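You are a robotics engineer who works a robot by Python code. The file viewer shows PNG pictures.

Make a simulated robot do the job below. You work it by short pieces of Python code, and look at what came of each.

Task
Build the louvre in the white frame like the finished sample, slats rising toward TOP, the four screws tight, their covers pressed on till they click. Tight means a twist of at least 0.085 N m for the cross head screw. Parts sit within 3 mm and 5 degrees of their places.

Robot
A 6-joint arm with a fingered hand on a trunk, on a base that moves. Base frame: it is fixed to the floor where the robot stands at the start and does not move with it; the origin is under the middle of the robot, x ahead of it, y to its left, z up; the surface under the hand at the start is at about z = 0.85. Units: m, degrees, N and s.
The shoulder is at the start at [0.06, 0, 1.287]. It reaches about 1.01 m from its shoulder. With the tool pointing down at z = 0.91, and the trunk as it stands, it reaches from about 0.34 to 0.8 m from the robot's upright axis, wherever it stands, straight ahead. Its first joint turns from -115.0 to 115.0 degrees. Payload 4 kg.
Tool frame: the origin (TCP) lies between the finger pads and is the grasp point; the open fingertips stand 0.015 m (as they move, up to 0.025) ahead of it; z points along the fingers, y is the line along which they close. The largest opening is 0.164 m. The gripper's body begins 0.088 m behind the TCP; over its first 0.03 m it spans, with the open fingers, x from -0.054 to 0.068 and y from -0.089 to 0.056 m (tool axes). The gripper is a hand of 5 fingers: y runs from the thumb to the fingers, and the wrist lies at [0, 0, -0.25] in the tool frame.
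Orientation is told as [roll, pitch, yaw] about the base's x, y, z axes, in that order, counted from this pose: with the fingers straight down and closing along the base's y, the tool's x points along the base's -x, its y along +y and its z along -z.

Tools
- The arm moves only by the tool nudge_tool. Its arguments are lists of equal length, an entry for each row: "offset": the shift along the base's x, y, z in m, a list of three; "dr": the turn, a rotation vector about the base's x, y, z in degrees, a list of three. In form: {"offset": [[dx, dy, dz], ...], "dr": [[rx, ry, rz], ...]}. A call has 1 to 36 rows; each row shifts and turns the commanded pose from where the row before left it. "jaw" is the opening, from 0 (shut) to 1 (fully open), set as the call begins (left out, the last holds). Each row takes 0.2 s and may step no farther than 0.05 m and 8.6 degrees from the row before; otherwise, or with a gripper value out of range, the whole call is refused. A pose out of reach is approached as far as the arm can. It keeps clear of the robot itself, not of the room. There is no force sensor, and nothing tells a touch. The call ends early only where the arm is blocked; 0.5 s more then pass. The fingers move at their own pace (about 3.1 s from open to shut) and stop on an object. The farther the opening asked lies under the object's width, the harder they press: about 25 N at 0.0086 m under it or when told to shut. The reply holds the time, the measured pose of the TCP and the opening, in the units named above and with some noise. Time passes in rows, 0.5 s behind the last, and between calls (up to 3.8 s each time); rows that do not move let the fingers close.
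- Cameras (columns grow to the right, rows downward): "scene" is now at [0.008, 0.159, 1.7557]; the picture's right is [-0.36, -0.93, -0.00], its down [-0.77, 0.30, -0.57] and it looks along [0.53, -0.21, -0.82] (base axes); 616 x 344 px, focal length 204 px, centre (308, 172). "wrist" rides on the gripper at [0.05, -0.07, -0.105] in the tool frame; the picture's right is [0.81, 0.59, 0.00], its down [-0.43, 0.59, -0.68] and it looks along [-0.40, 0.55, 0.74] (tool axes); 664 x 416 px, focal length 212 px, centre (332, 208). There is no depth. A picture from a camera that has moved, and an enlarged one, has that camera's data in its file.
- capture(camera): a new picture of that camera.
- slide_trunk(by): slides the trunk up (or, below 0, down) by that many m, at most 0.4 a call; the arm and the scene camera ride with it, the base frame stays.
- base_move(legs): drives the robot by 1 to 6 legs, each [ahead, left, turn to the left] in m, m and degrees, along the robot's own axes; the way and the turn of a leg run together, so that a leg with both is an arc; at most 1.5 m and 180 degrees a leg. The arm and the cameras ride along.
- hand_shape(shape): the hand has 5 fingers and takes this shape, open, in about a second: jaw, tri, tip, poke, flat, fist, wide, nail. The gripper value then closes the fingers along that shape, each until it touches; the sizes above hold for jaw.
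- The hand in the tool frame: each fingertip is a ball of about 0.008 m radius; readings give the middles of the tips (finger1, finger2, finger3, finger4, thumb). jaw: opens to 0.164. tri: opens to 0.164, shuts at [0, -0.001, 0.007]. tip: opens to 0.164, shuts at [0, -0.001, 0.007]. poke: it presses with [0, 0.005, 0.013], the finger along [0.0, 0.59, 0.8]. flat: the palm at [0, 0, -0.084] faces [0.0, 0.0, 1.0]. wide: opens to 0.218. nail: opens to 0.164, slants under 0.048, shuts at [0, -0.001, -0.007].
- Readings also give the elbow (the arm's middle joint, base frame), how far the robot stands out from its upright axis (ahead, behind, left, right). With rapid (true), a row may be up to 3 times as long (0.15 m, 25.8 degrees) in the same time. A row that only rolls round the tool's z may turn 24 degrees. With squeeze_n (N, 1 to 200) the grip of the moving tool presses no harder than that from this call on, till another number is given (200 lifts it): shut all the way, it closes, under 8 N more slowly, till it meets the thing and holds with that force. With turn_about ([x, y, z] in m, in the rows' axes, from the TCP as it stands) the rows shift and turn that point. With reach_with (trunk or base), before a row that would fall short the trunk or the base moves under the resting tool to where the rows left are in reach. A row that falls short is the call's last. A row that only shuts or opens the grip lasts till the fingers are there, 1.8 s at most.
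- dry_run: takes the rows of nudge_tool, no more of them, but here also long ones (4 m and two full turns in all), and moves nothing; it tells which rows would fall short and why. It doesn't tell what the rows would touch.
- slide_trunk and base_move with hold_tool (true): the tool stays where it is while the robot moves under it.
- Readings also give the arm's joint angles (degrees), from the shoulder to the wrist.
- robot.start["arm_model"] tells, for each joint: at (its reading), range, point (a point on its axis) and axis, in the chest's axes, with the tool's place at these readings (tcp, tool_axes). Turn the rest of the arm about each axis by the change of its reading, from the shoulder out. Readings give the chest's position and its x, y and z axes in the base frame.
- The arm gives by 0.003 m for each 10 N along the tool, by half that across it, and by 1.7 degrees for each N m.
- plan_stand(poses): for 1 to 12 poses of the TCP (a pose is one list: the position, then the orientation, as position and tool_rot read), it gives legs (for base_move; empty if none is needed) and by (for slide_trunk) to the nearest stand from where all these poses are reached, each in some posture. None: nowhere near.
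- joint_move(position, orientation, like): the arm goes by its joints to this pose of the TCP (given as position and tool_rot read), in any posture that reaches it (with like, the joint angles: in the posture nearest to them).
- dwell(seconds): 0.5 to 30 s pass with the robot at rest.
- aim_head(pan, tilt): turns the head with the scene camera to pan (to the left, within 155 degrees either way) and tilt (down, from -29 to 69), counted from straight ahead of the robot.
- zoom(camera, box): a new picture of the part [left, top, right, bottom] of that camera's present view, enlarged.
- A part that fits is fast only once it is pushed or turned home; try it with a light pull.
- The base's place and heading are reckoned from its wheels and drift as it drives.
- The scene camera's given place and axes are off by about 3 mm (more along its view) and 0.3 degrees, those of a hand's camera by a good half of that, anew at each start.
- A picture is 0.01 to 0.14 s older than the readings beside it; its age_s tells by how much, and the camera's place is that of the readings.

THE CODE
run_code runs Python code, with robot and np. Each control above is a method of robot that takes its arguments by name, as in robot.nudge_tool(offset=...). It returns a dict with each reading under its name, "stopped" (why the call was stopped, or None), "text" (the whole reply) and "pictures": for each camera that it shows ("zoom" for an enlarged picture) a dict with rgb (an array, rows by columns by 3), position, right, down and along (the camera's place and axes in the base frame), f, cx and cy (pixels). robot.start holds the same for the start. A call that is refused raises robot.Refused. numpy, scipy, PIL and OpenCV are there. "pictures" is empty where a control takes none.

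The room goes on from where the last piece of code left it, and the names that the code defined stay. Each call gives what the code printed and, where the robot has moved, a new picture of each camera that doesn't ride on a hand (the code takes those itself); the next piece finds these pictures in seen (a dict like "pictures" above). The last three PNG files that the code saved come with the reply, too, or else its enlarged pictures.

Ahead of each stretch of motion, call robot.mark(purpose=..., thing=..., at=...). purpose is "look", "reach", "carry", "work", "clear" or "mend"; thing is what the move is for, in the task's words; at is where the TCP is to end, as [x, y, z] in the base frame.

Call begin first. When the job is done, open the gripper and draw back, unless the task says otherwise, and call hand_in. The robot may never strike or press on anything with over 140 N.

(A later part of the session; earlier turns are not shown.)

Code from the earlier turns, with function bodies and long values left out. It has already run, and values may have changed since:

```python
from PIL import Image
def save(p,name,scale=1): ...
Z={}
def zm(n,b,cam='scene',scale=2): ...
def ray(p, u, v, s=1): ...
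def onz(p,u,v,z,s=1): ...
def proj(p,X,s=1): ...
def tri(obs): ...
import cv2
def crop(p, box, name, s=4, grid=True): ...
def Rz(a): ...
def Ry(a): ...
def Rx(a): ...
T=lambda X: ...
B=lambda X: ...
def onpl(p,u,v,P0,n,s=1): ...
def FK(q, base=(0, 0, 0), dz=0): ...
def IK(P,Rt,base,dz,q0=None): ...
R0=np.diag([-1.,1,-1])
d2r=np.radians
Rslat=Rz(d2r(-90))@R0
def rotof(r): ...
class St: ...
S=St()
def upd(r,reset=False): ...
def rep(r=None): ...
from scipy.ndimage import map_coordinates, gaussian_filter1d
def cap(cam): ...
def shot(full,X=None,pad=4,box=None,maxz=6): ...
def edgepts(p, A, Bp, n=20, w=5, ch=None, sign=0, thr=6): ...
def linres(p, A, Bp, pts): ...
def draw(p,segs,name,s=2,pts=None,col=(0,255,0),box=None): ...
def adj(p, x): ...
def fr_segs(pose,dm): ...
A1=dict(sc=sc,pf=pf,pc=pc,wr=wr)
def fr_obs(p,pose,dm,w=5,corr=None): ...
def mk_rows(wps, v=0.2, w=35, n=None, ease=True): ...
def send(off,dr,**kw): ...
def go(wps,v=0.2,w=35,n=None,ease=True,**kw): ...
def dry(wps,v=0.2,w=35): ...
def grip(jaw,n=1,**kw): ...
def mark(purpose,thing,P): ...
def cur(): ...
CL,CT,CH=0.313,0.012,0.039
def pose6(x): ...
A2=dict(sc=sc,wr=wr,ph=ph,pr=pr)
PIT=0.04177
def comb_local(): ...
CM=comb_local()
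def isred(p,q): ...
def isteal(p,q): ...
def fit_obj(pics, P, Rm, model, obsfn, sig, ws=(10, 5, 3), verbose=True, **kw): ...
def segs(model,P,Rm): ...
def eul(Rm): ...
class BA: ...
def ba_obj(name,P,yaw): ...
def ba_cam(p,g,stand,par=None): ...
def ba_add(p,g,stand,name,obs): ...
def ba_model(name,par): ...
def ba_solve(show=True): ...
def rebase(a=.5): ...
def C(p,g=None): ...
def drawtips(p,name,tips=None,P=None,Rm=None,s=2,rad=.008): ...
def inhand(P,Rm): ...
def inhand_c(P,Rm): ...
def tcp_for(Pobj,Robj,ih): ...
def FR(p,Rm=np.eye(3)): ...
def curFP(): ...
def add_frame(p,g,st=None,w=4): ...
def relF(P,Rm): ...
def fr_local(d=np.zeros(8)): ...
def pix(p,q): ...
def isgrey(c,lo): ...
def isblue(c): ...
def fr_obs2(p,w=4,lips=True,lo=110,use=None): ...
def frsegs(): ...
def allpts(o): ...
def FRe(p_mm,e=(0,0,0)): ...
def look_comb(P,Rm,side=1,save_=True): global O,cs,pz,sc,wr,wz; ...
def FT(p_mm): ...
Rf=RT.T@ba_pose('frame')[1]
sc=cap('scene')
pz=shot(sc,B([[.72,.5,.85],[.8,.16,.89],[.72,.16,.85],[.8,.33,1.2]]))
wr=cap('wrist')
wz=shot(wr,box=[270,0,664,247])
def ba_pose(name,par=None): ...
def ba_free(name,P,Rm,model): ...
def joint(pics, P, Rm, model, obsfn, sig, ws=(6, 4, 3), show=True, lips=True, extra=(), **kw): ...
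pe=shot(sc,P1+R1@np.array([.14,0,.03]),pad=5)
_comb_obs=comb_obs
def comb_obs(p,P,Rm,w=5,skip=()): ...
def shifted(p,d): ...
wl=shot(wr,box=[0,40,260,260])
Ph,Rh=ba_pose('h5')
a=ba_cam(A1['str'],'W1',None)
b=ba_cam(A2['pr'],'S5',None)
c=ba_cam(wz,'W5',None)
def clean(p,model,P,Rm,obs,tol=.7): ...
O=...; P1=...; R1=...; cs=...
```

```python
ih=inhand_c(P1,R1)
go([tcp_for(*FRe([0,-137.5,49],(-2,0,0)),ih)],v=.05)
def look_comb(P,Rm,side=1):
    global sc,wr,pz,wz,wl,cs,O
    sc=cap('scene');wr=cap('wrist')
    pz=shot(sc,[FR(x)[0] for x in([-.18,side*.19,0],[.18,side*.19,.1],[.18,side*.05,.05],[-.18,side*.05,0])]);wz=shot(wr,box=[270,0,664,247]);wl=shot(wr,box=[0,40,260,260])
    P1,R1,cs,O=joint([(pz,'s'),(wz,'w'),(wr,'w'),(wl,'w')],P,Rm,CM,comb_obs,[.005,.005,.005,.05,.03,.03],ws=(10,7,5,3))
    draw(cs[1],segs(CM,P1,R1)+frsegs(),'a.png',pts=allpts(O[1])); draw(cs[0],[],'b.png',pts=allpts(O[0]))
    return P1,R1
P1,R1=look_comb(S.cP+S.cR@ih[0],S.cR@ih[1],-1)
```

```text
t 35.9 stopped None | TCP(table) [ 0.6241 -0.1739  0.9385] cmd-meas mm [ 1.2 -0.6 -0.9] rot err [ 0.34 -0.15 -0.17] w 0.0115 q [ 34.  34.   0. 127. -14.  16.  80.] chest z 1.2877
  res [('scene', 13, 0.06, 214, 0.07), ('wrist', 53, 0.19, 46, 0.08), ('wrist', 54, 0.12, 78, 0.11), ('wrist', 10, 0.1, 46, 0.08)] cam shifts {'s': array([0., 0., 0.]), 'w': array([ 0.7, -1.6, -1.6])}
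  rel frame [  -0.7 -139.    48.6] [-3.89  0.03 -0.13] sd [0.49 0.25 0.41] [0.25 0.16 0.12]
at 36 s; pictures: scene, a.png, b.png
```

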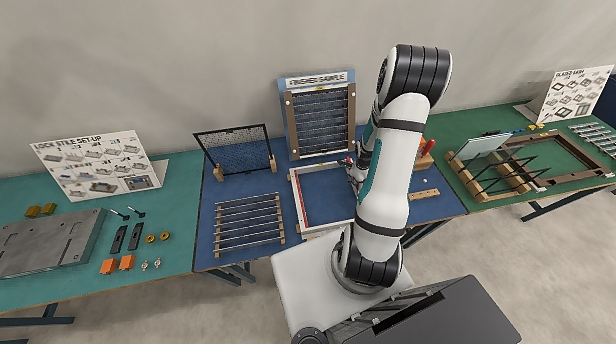

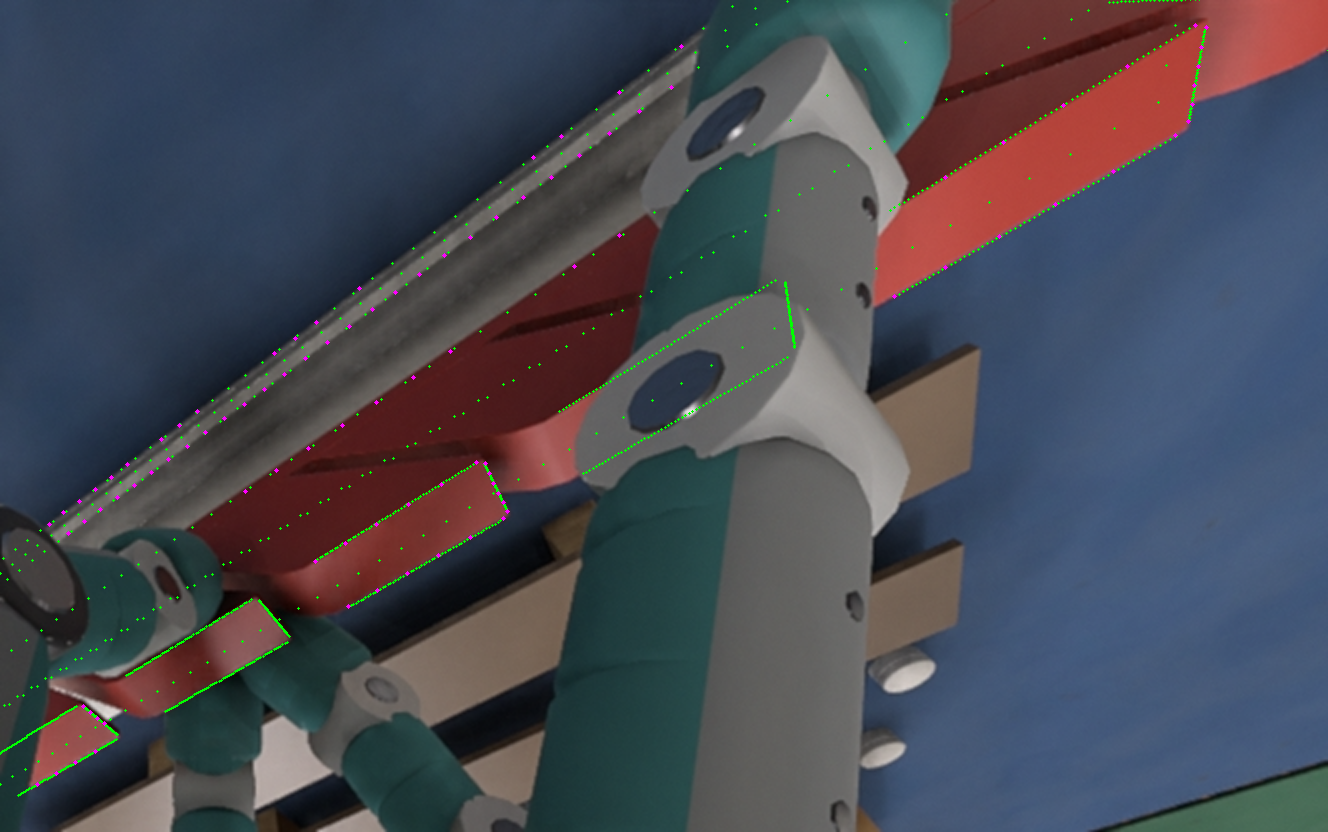

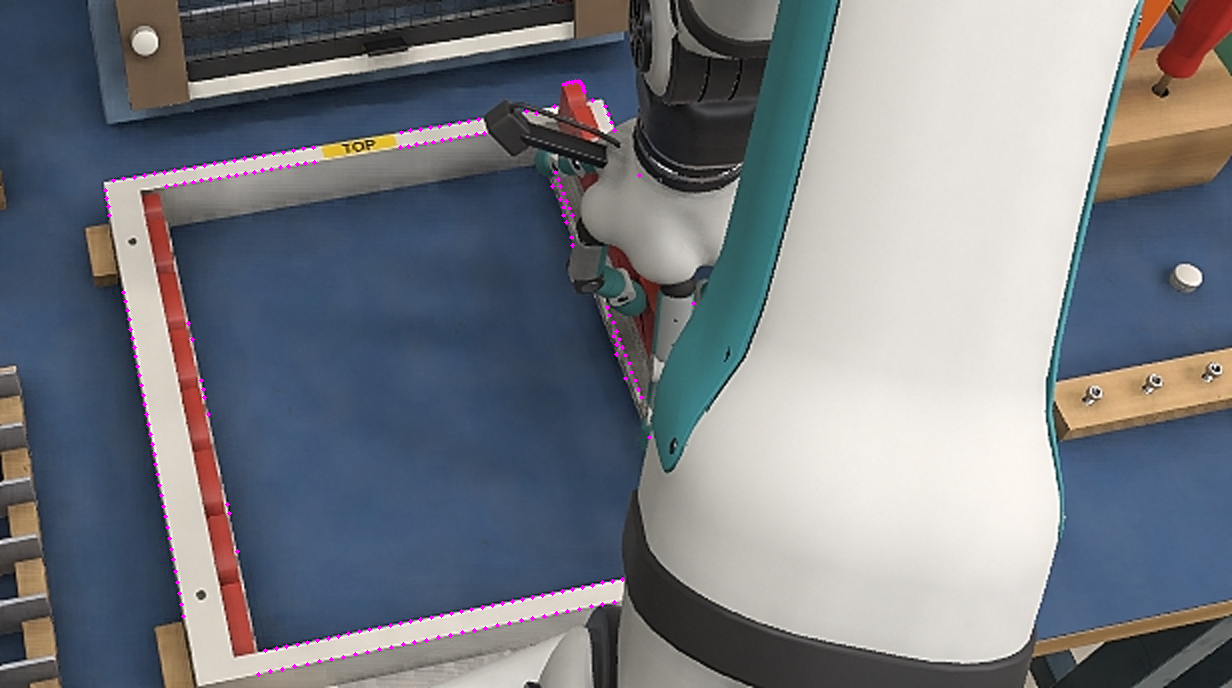

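```python
ih=inhand_c(P1,R1)
go([tcp_for(*FRe([0,-139,46.5],(-3,0,0)),ih),tcp_for(*FRe([0,-139.5,38],(-2.5,0,0)),ih)],v=.02)
P1,R1=look_comb(S.cP+S.cR@ih[0],S.cR@ih[1],-1)
```

```text
t 37.1 stopped None | TCP(table) [ 0.6243 -0.1745  0.9283] cmd-meas mm [ 1.6 -1.5 -1.3] rot err [ 0.34 -0.08  0.02] w 0.0104 q [ 35.  36.   0. 126. -10.  16.  75.] chest z 1.2877
  res [('scene', 23, 0.12, 214, 0.07), ('wrist', 41, 0.1, 70, 0.09), ('wrist', 34, 0.07, 88, 0.11), ('wrist', 6, 0.11, 47, 0.06)] cam shifts {'s': array([ 0.,  0., -0.]), 'w': array([ 0.9, -1. , -0.6])}
  rel frame [  -0.  -138.6   37.9] [-1.24  0.36  0.02] sd [0.46 0.21 0.31] [0.24 0.16 0.14]
at 37 s; pictures: scene, a.png, b.png
```

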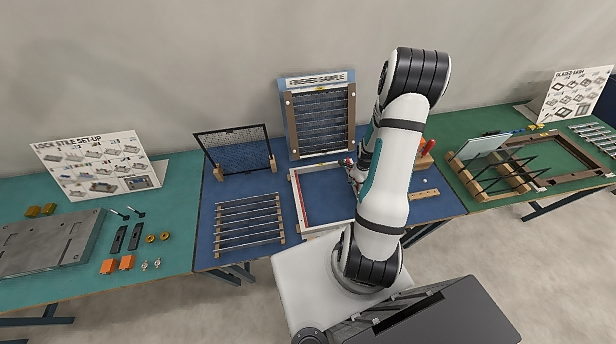

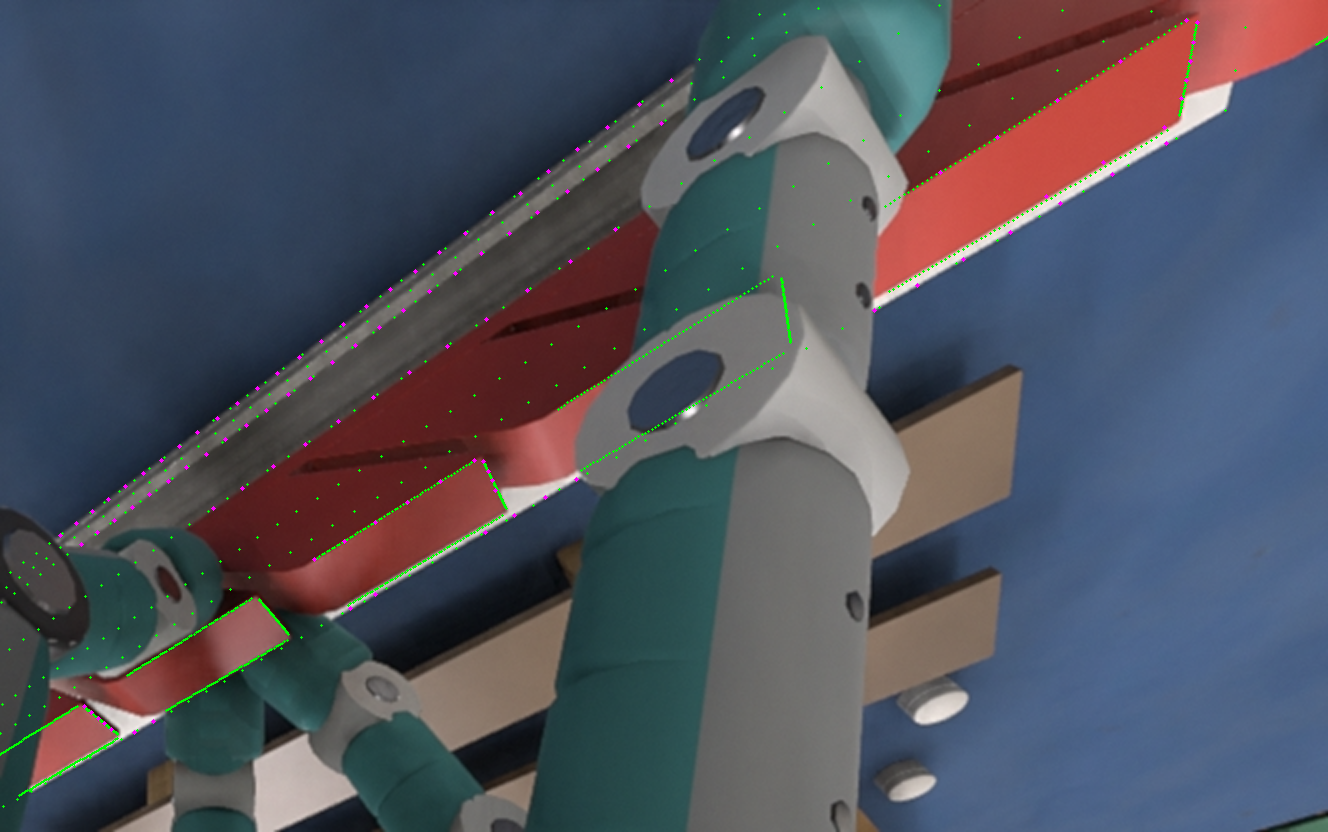

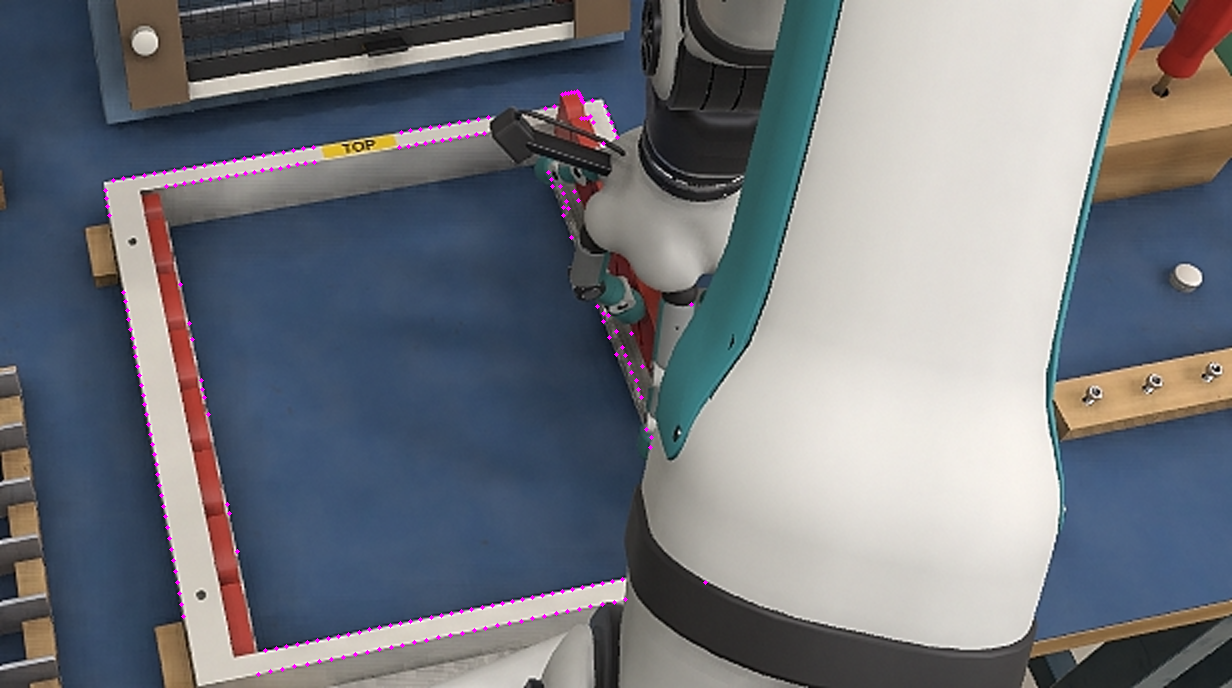

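```python
ih=inhand_c(P1,R1)
go([tcp_for(*FRe([0,-141.2,23.5],(-1.6,0,0)),ih)],v=.03)
P1,R1=look_comb(S.cP+S.cR@ih[0],S.cR@ih[1],-1)
```

```text
t 38.2 stopped None | TCP(table) [ 0.6257 -0.1776  0.9139] cmd-meas mm [-0.  -0.7 -1.3] rot err [ 0.07 -0.13  0.1 ] w 0.011 q [ 35.  38.   0. 125. -11.  13.  76.] chest z 1.2877
  res [('scene', 26, 0.25, 226, 0.07), ('wrist', 53, 0.36, 57, 0.12), ('wrist', 47, 0.45, 91, 0.1), ('wrist', 9, 0.03, 41, 0.09)] cam shifts {'s': array([ 0. ,  0. , -0.1]), 'w': array([ 0.3, -0.4, -0.7])}
  rel frame [   0.8 -140.4   24.2] [-1.48 -2.5  -0.16] sd [0.4  0.21 0.26] [0.26 0.16 0.14]
at 38 s; pictures: scene, a.png, b.png
```

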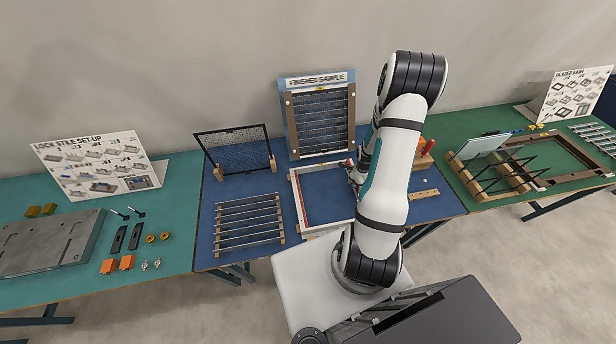

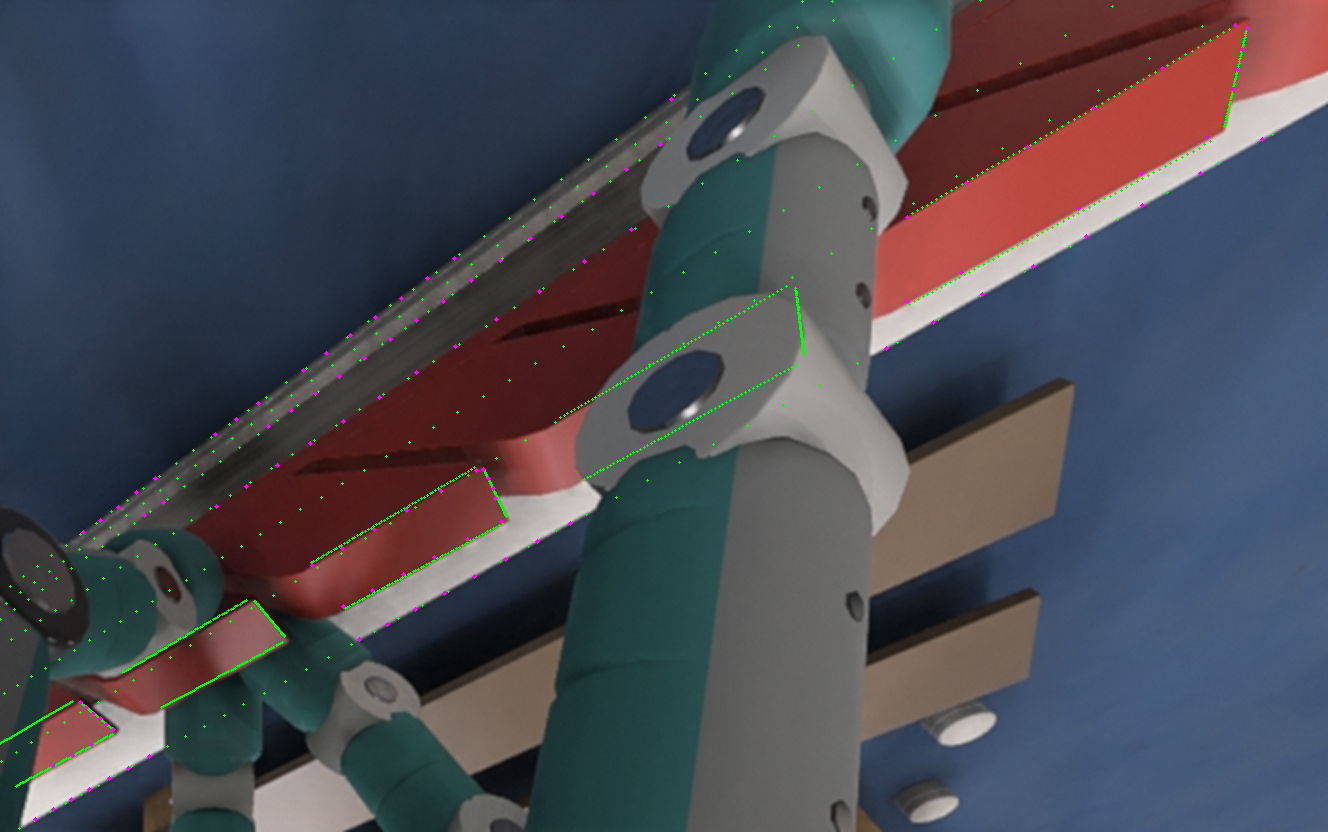

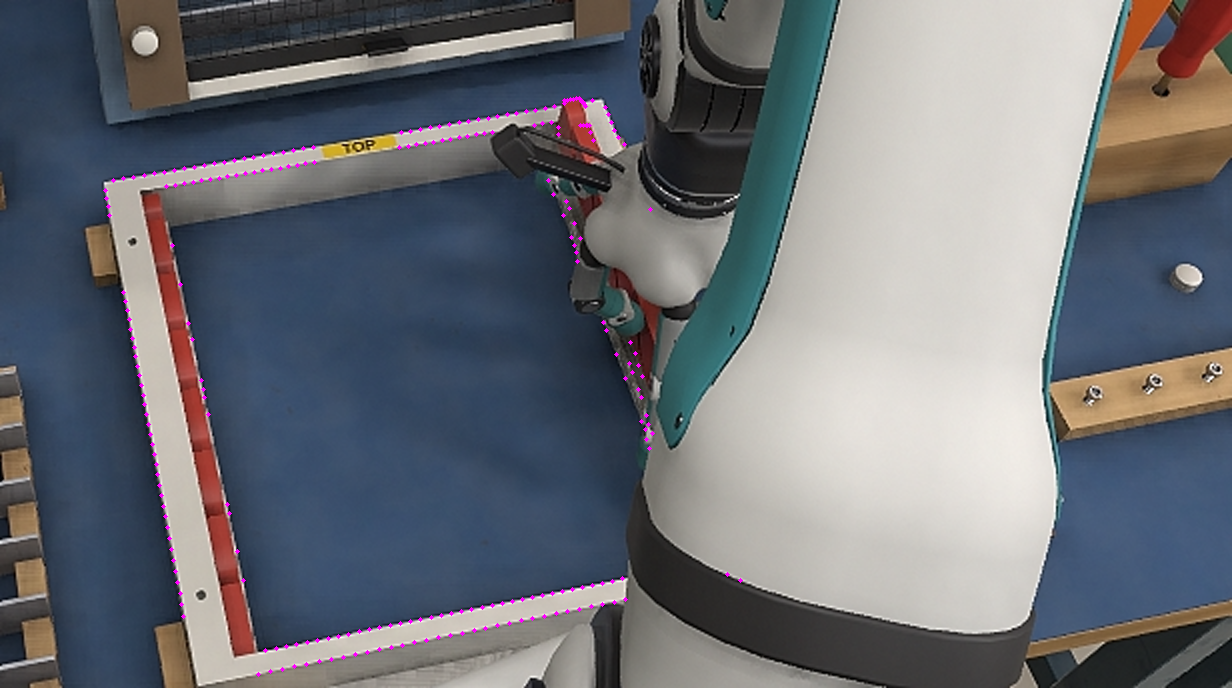

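```python
ih=inhand_c(P1,R1)
go([tcp_for(*FRe([-1,-141.5,23.5],(-1.6,0.3,0)),ih)],n=3)
P1,R1=look_comb(*FRe([0,-141,24],(-1.5,-1,0)),-1)
```

```text
t 39.4 stopped None | TCP(table) [ 0.6255 -0.1776  0.913 ] cmd-meas mm [ 0.3 -1.7 -0.9] rot err [ 0.25  0.26 -0.05] w 0.011 q [ 34.  39.   0. 123. -13.  17.  79.] chest z 1.2877
  res [('scene', 19, 1.01, 212, 0.07), ('wrist', 50, 0.4, 45, 0.09), ('wrist', 45, 0.39, 59, 0.09), ('wrist', 8, 0.04, 46, 0.05)] cam shifts {'s': array([ 0. ,  0. , -0.1]), 'w': array([ 1.3, -2.2, -1.5])}
  rel frame [   0.3 -141.    23.2] [-0.76  0.71 -0.1 ] sd [0.58 0.25 0.33] [0.28 0.18 0.16]
at 39 s; pictures: scene, a.png, b.png
```

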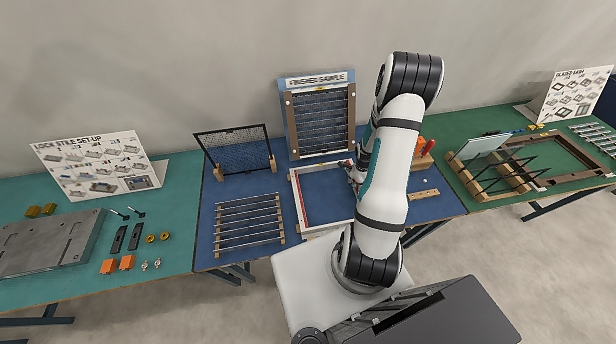

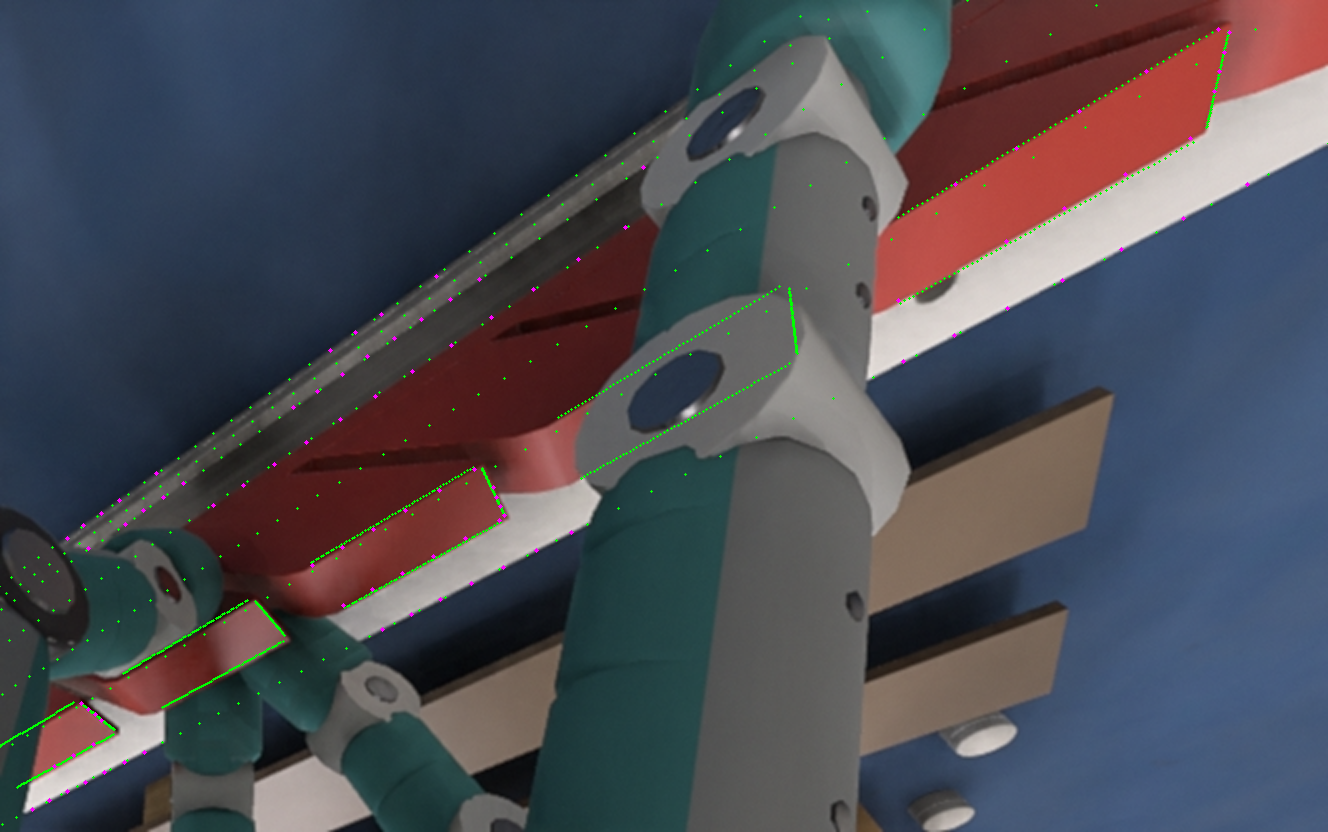

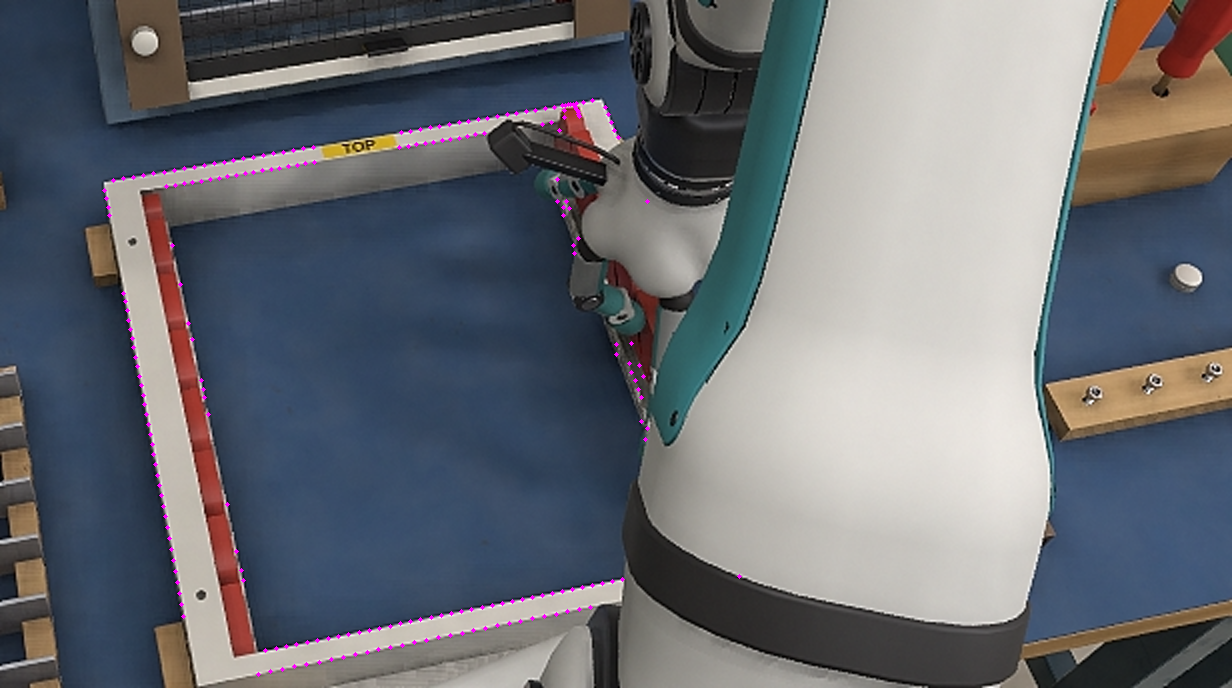

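```python
mark('clear','red slat holder in the right channel',cur()[0])
grip(0.12,n=3)
sc=cap('scene');wr=cap('wrist');wz=shot(wr,box=[270,0,664,247]);wl=shot(wr,box=[0,40,260,260])
pz=shot(sc,[FR(x)[0] for x in([-.18,-.19,0],[.18,-.19,.1],[.18,-.05,.05],[-.18,-.05,0])])
P1,R1,cs,O=joint([(pz,'s'),(wz,'w'),(wr,'w'),(wl,'w')],*FRe([0,-140.8,3]),CM,comb_obs,[.005,.005,.005,.05,.03,.03],ws=(10,7,5,3),skip=('bot',))
draw(cs[1],segs(CM,P1,R1)+frsegs(),'a.png',pts=allpts(O[1]));save(pz,'b.png',2)
```

```text
t 40.9 stopped None | TCP(table) [ 0.6254 -0.178   0.9125] cmd-meas mm [ 0.4 -1.3 -0.4] rot err [ 0.35  0.16 -0.05] w 0.0205 q [ 34.  39.   0. 123. -14.  17.  79.] chest z 1.2877
  res [('scene', 13, 0.08, 199, 0.07), ('wrist', 57, 0.11, 44, 0.13), ('wrist', 44, 0.15, 61, 0.08), ('wrist', 15, 0.06, 33, 0.1)] cam shifts {'s': array([-0.,  0.,  0.]), 'w': array([ 1.2, -1.1, -1.1])}
  rel frame [   0.3 -139.9    3.2] [ 1.05 -0.02 -0.13] sd [0.47 0.61 0.32] [0.83 0.16 0.13]
at 41 s; pictures: scene, a.png, b.png
```

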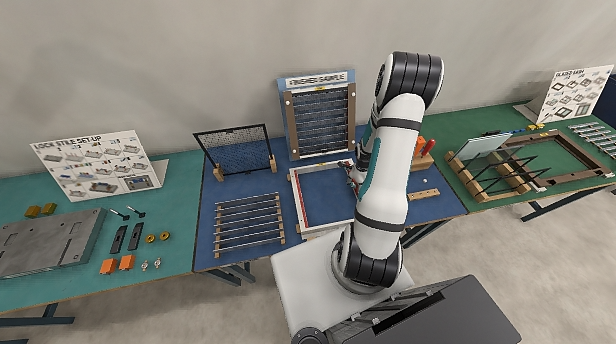

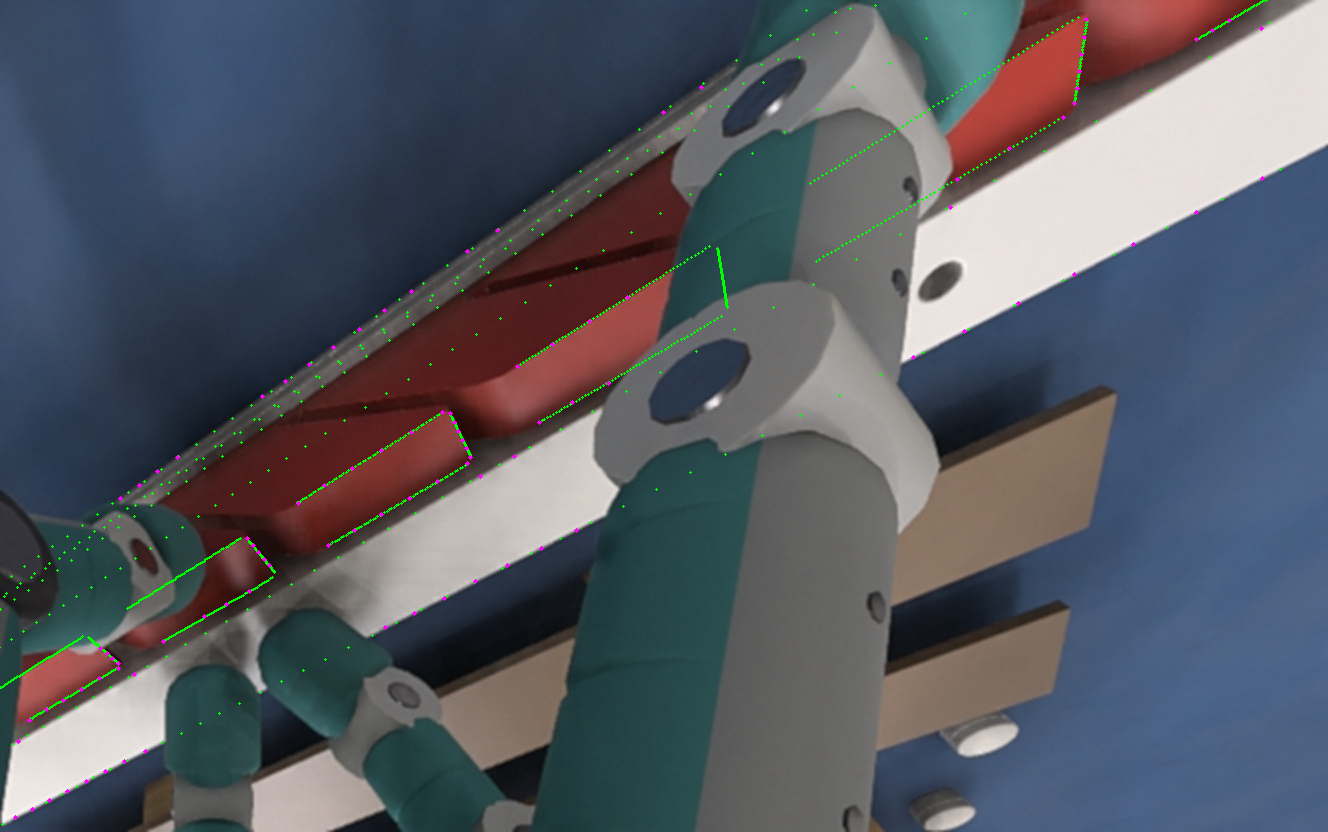

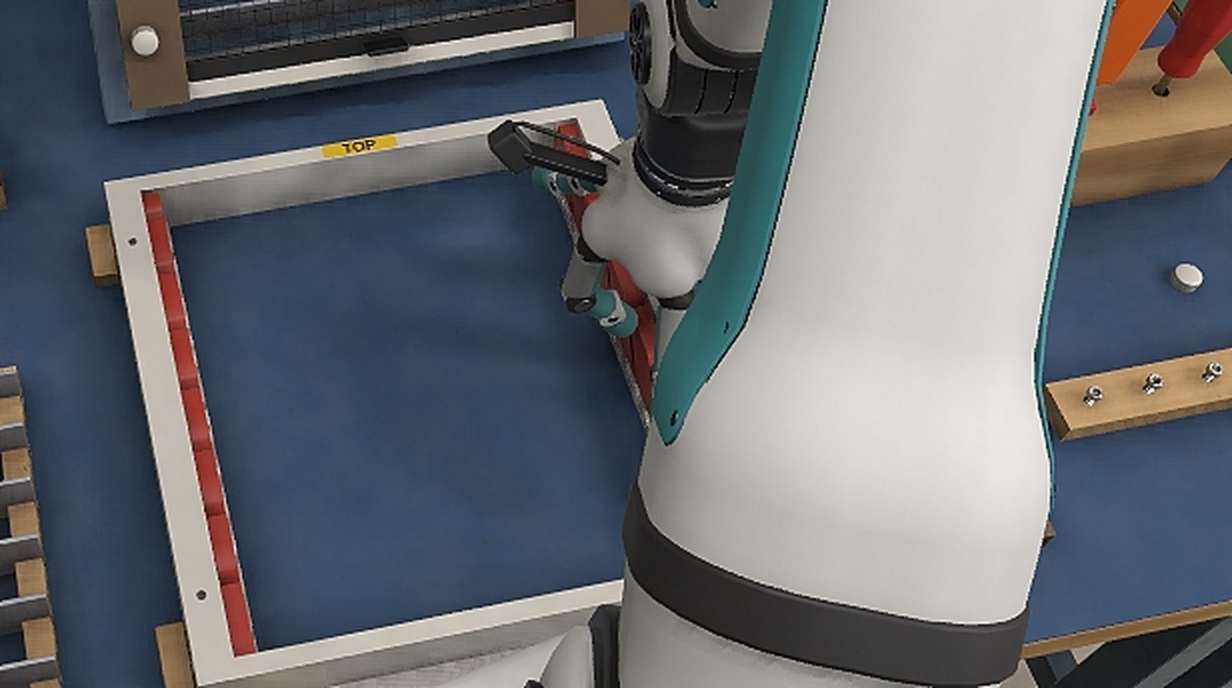

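```python
RC=FRe([0.2,-140.5,3]);LC=FRe([0,140.3,3])
ps_=shot(sc,B([[.44,.51,.85],[.69,.19,.9],[.44,.19,.85],[.69,.51,.9]]));c=ba_cam(ps_,'S5',None);save(ps_,'a.png',2)
w2=ba_cam(A2['wr'],'W2',None);crop(A2['wr'],(0,0,260,190),'b.png',5)
crop(A1['pc'],(400,130,520,200),'c.png',10)
```

```text
at 41 s; pictures: a.png, b.png, c.png
```

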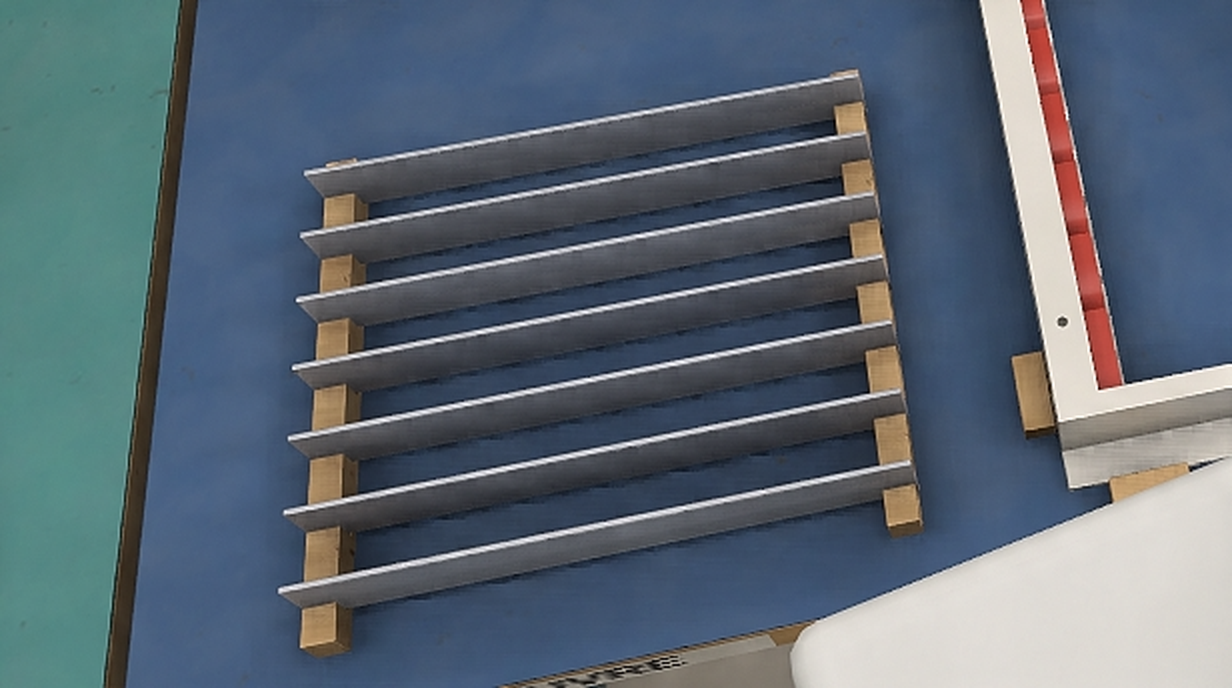

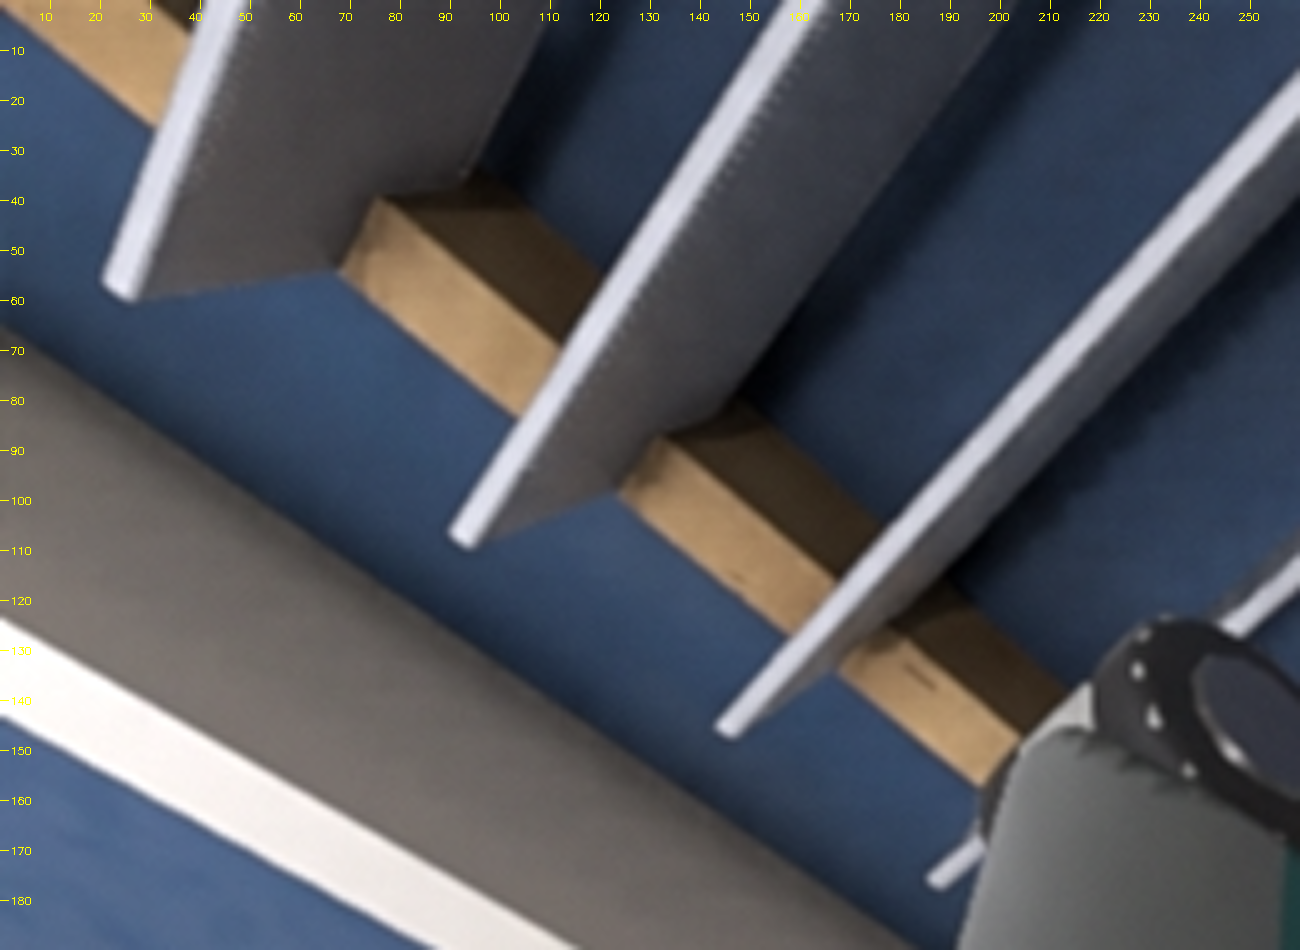

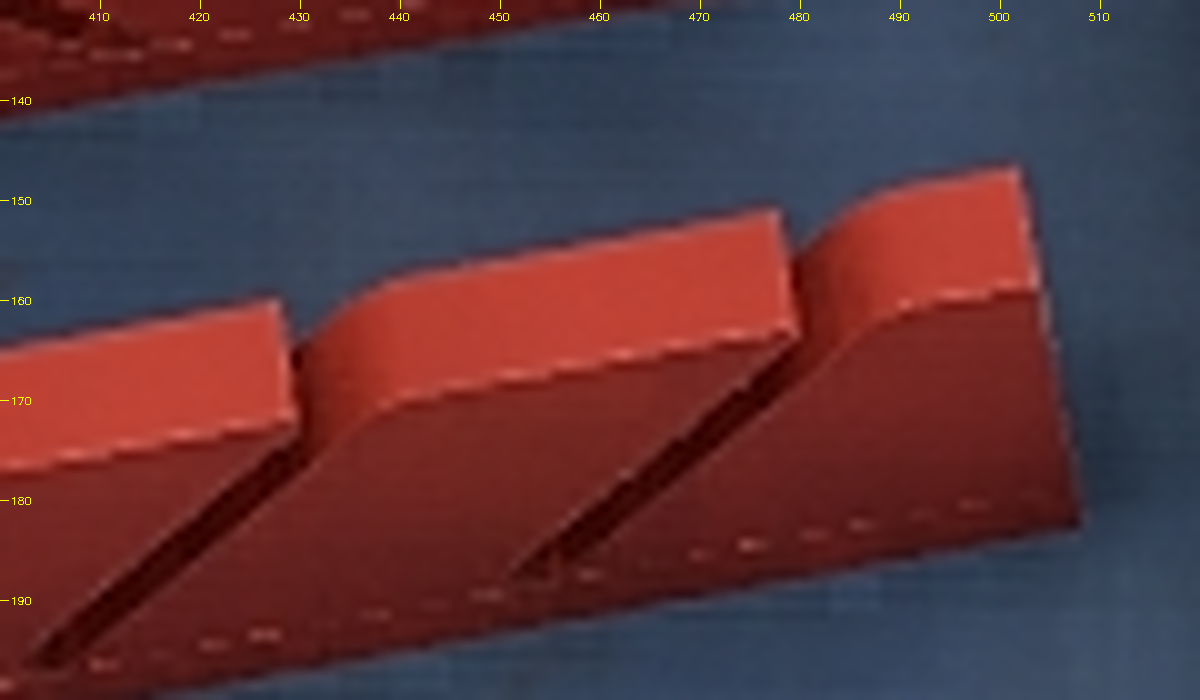

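```python
def rect(p,O,ex,ey,xr,yr,res,name=None,step=5):
    xs=np.arange(xr[0],xr[1],res);ys=np.arange(yr[1],yr[0],-res)
    G=O+(xs[None,:,None]*ex+ys[:,None,None]*ey)/1000;q=proj(p,G)
    im=np.stack([map_coordinates(p['rgb'][...,k].astype(float),[q[...,1]-.5,q[...,0]-.5],order=3,mode='constant') for k in range(3)],-1).clip(0,255).astype(np.uint8).copy()
    if name:
        i2=im.copy()
        for x in np.arange(np.ceil(xr[0]/step)*step,xr[1],step):
            u=int((x-xr[0])/res);cv2.putText(i2,'%g'%x,(u-10,12),0,.4,(255,255,0),1)
            for y in np.arange(np.ceil(yr[0]/step)*step,yr[1],step): cv2.circle(i2,(u,int((yr[1]-y)/res)),1,(255,255,0),-1)
        for y in np.arange(np.ceil(yr[0]/step)*step,yr[1],step): cv2.putText(i2,'%g'%y,(0,int((yr[1]-y)/res)+4),0,.4,(255,255,0),1)
        Image.fromarray(i2).save(name)
    return im
Pc,Rc=ba_pose('combN')
rect(ba_cam(Z['comb'],'S0','st0'),Pc+Rc@np.array([-CL/2+7*PIT,-.006,0]),Rc[:,0],Rc[:,2],(-50,25),(-2,45),.07,'a.png')
rect(ba_cam(A2['wz'],'W2',None),Pc+Rc@np.array([-CL/2+2*PIT,-.006,0]),Rc[:,0],Rc[:,2],(-45,55),(-2,45),.08,'b.png')
for qs,qw in [((885,256),(23.5,58.5)),((877,193),(92.5,108.5)),((868,131),(145.5,146.5)),((860,72),(187,176.5))]:
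    X,e=tri([ray(c,*qs,2),ray(w2,*qw)]);print(T(X),e)
print('thick',T(onz(w2,20.5,56.5,.892)),T(onz(w2,27,60.5,.892)),T(onz(w2,90,107,.892)),T(onz(w2,95,110,.892)))
print('bottom',T(onz(w2,100,17,.8502)),T(onz(w2,170,52,.8502)))
for z in(.892,):
  for ql,qr in [((278,590),(912,461)),((283,513),(902,390)),((288,438),(893,322)),((292,368),(885,256)),((296,300),(877,193)),((300,235),(868,131)),((304,173),(860,72))]:
    a,b=T(onz(c,*ql,z,2)),T(onz(c,*qr,z,2));print(a,b,np.linalg.norm(a-b))
```

```text
[0.5635 0.2065 0.897 ] [np.float64(0.00018928740309716058), np.float64(0.00018928740309723263)]
[0.5995 0.2059 0.8966] [np.float64(0.0001254200078638361), np.float64(0.000125420007863925)]
[0.636  0.206  0.8969] [np.float64(0.0004689360331215131), np.float64(0.00046893603312123035)]
[0.672  0.2058 0.8971] [np.float64(0.0008712595609296429), np.float64(0.0008712595609296973)]
thick [0.5591 0.2013 0.892 ] [0.562  0.2018 0.892 ] [0.5963 0.2009 0.892 ] [0.5993 0.2014 0.892 ]
bottom [0.5618 0.2374 0.8502] [0.602  0.2586 0.8502]
[0.4604 0.5032 0.892 ] [0.4587 0.2079 0.892 ] 0.29529608038412497
[0.4961 0.5028 0.892 ] [0.4942 0.2078 0.892 ] 0.29506246068830394
[0.5325 0.5024 0.892 ] [0.5299 0.2074 0.892 ] 0.29504988308201435
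[0.5682 0.5023 0.892 ] [0.5659 0.2066 0.892 ] 0.29573703325275913
[0.6044 0.5022 0.892 ] [0.6019 0.206  0.892 ] 0.2961822016617357
[0.6406 0.502  0.892 ] [0.639 0.206 0.892] 0.2959534076536366
[0.6766 0.5017 0.892 ] [0.6759 0.2057 0.892 ] 0.29593586083001366
at 41 s; pictures: a.png, b.png
```

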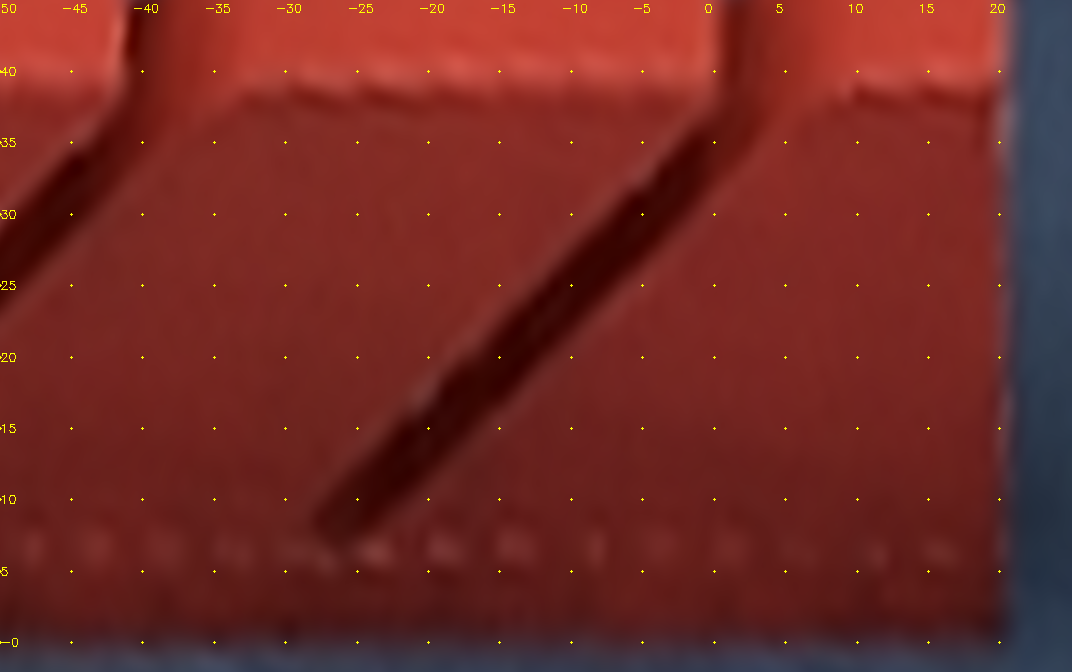

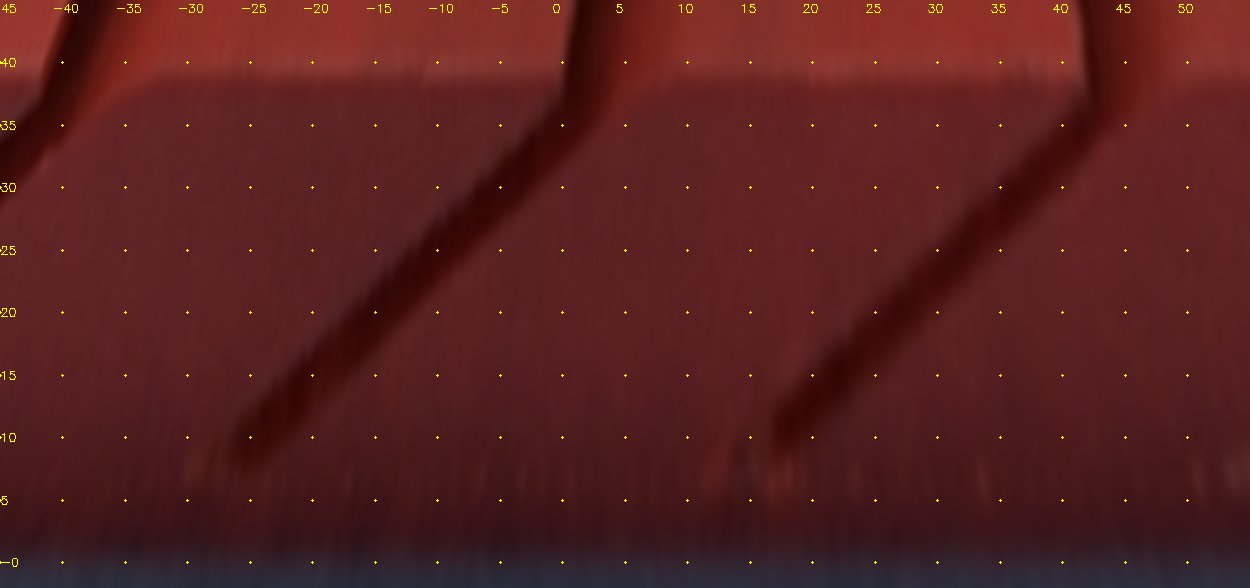

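```python
def lipx(k): return -CL/2*1000+k*PIT*1000
bs=(0.1925,0.002,9.45)
def clear_sample(P,th):
    out=[]
    for s,rad in((.0,.02),(.05,.05),(.09,.056),(.12,.056),(.25,.05)):
        X=P+s*np.array([np.sin(d2r(th)),0,np.cos(d2r(th))]);out.append((.846+.52*(X[2]-.906)-X[0])*.887-rad)
    return np.round(np.array(out)*1000)
for k,ths in [(1,[45]),(3,[45]),(4,[45,42,40]),(5,[40,37,34]),(6,[32,28]),(7,[22,18])]:
  for th in ths:
    le=FT([lipx(k)+12,0,51]);P=le+.043*np.array([np.sin(d2r(th)),0,np.cos(d2r(th))])
    s=''
    for dz in(0,.1):
        e,q=IK(P,Ry(d2r(th))@Rslat,bs,dz,q0=[14,60,0,85,-3,70,-3]);s+=' | %.4f %s'%(e,q[[1,3,5]].round())
    print(k,th,P,clear_sample(P,th),s)
```

```text
1 45 [ 0.5566 -0.0343  0.9316] [249. 203. 185. 176. 143.]  | 0.0000 [ 52. 107.  66.] | 0.0000 [67. 97. 60.]
3 45 [ 0.6402 -0.0349  0.9316] [174. 129. 111. 102.  69.]  | 0.0000 [60. 89. 76.] | 0.0000 [73. 79. 72.]
4 45 [ 0.6819 -0.0352  0.9316] [137.  92.  74.  65.  32.]  | 0.0028 [63. 80. 81.] | 0.0000 [78. 68. 79.]
4 42 [ 0.6803 -0.0352  0.9332] [140.  97.  81.  73.  47.]  | 0.0000 [61. 82. 78.] | 0.0000 [75. 73. 74.]
4 40 [ 0.6792 -0.0352  0.9342] [141. 100.  85.  79.  57.]  | 0.0000 [60. 85. 75.] | 0.0000 [73. 76. 71.]
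5 40 [ 0.7209 -0.0354  0.9342] [104.  63.  48.  42.  20.]  | 0.0009 [65. 74. 81.] | 0.0000 [78. 64. 78.]
5 37 [ 0.7192 -0.0354  0.9356] [106.  68.  55.  50.  35.]  | 0.0000 [62. 78. 77.] | 0.0000 [75. 69. 73.]
5 34 [ 0.7173 -0.0354  0.9369] [108.  73.  62.  59.  50.]  | 0.0000 [59. 82. 73.] | 0.0000 [73. 73. 68.]
6 32 [ 0.7578 -0.0357  0.9377] [73. 39. 30. 27. 23.]  | 0.0000 [63. 73. 76.] | 0.0000 [76. 64. 72.]
6 28 [ 0.7552 -0.0357  0.9392] [76. 45. 39. 39. 44.]  | 0.0000 [59. 78. 70.] | 0.0000 [72. 71. 65.]
7 22 [ 0.7929 -0.036   0.9411] [43. 18. 16. 19. 37.]  | 0.0000 [60. 75. 67.] | 0.0000 [72. 68. 62.]
7 18 [ 0.7901 -0.036   0.9421] [46. 24. 25. 30. 57.]  | 0.0000 [56. 81. 61.] | 0.0000 [69. 74. 55.]
at 41 s; pictures: none, as the robot has not moved
```

```python
RK=[]
for ql,qr in [((278,590),(912,461)),((283,513),(902,390)),((288,438),(893,322)),((292,368),(885,256)),((296,300),(877,193)),((300,235),(868,131)),((304,173),(860,72))]:
    a,b=T(onz(c,*ql,.897,2)),T(onz(c,*qr,.897,2));RK.append((a+b)/2)
RK=np.array(RK);print(RK)
Rs_=Rf@Rslat
Pg=np.array([RK[0,0]+.0005,RK[0,1],.896])
mark('reach','slat 1 in the rack',Pg)
p0,r0=cur()
go([(p0+[0,.006,.03],r0),([.57,.03,.975],Rz(d2r(-140))@R0),([.475,.31,.965],Rs_),(Pg+[0,0,.035],Rs_)],v=.22,jaw=.12)
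sc=cap('scene');wr=cap('wrist');save(wr,'a.png',2)
pz=shot(sc,B([[.42,.51,.85],[.69,.19,.9],[.42,.19,.85],[.69,.51,.9]]));save(pz,'b.png',2)
pF=shot(sc,[s[0] for s in frsegs()]);save(pF,'c.png',2)
```

```text
[[0.4579 0.3544 0.897 ]
 [0.4933 0.3542 0.897 ]
 [0.5291 0.3538 0.897 ]
 [0.5648 0.3534 0.897 ]
 [0.6007 0.353  0.897 ]
 [0.6371 0.3529 0.897 ]
 [0.6734 0.3526 0.897 ]]
t 44.8 stopped None | TCP(table) [0.456  0.3561 0.9304] cmd-meas mm [ 2.4 -1.7  0.6] rot err [-0.1   0.2   0.29] w 0.0207 q [-50.  35.   0. 127.  -0.  18.  60.] chest z 1.2879
at 45 s; pictures: scene, a.png, b.png, c.png
```

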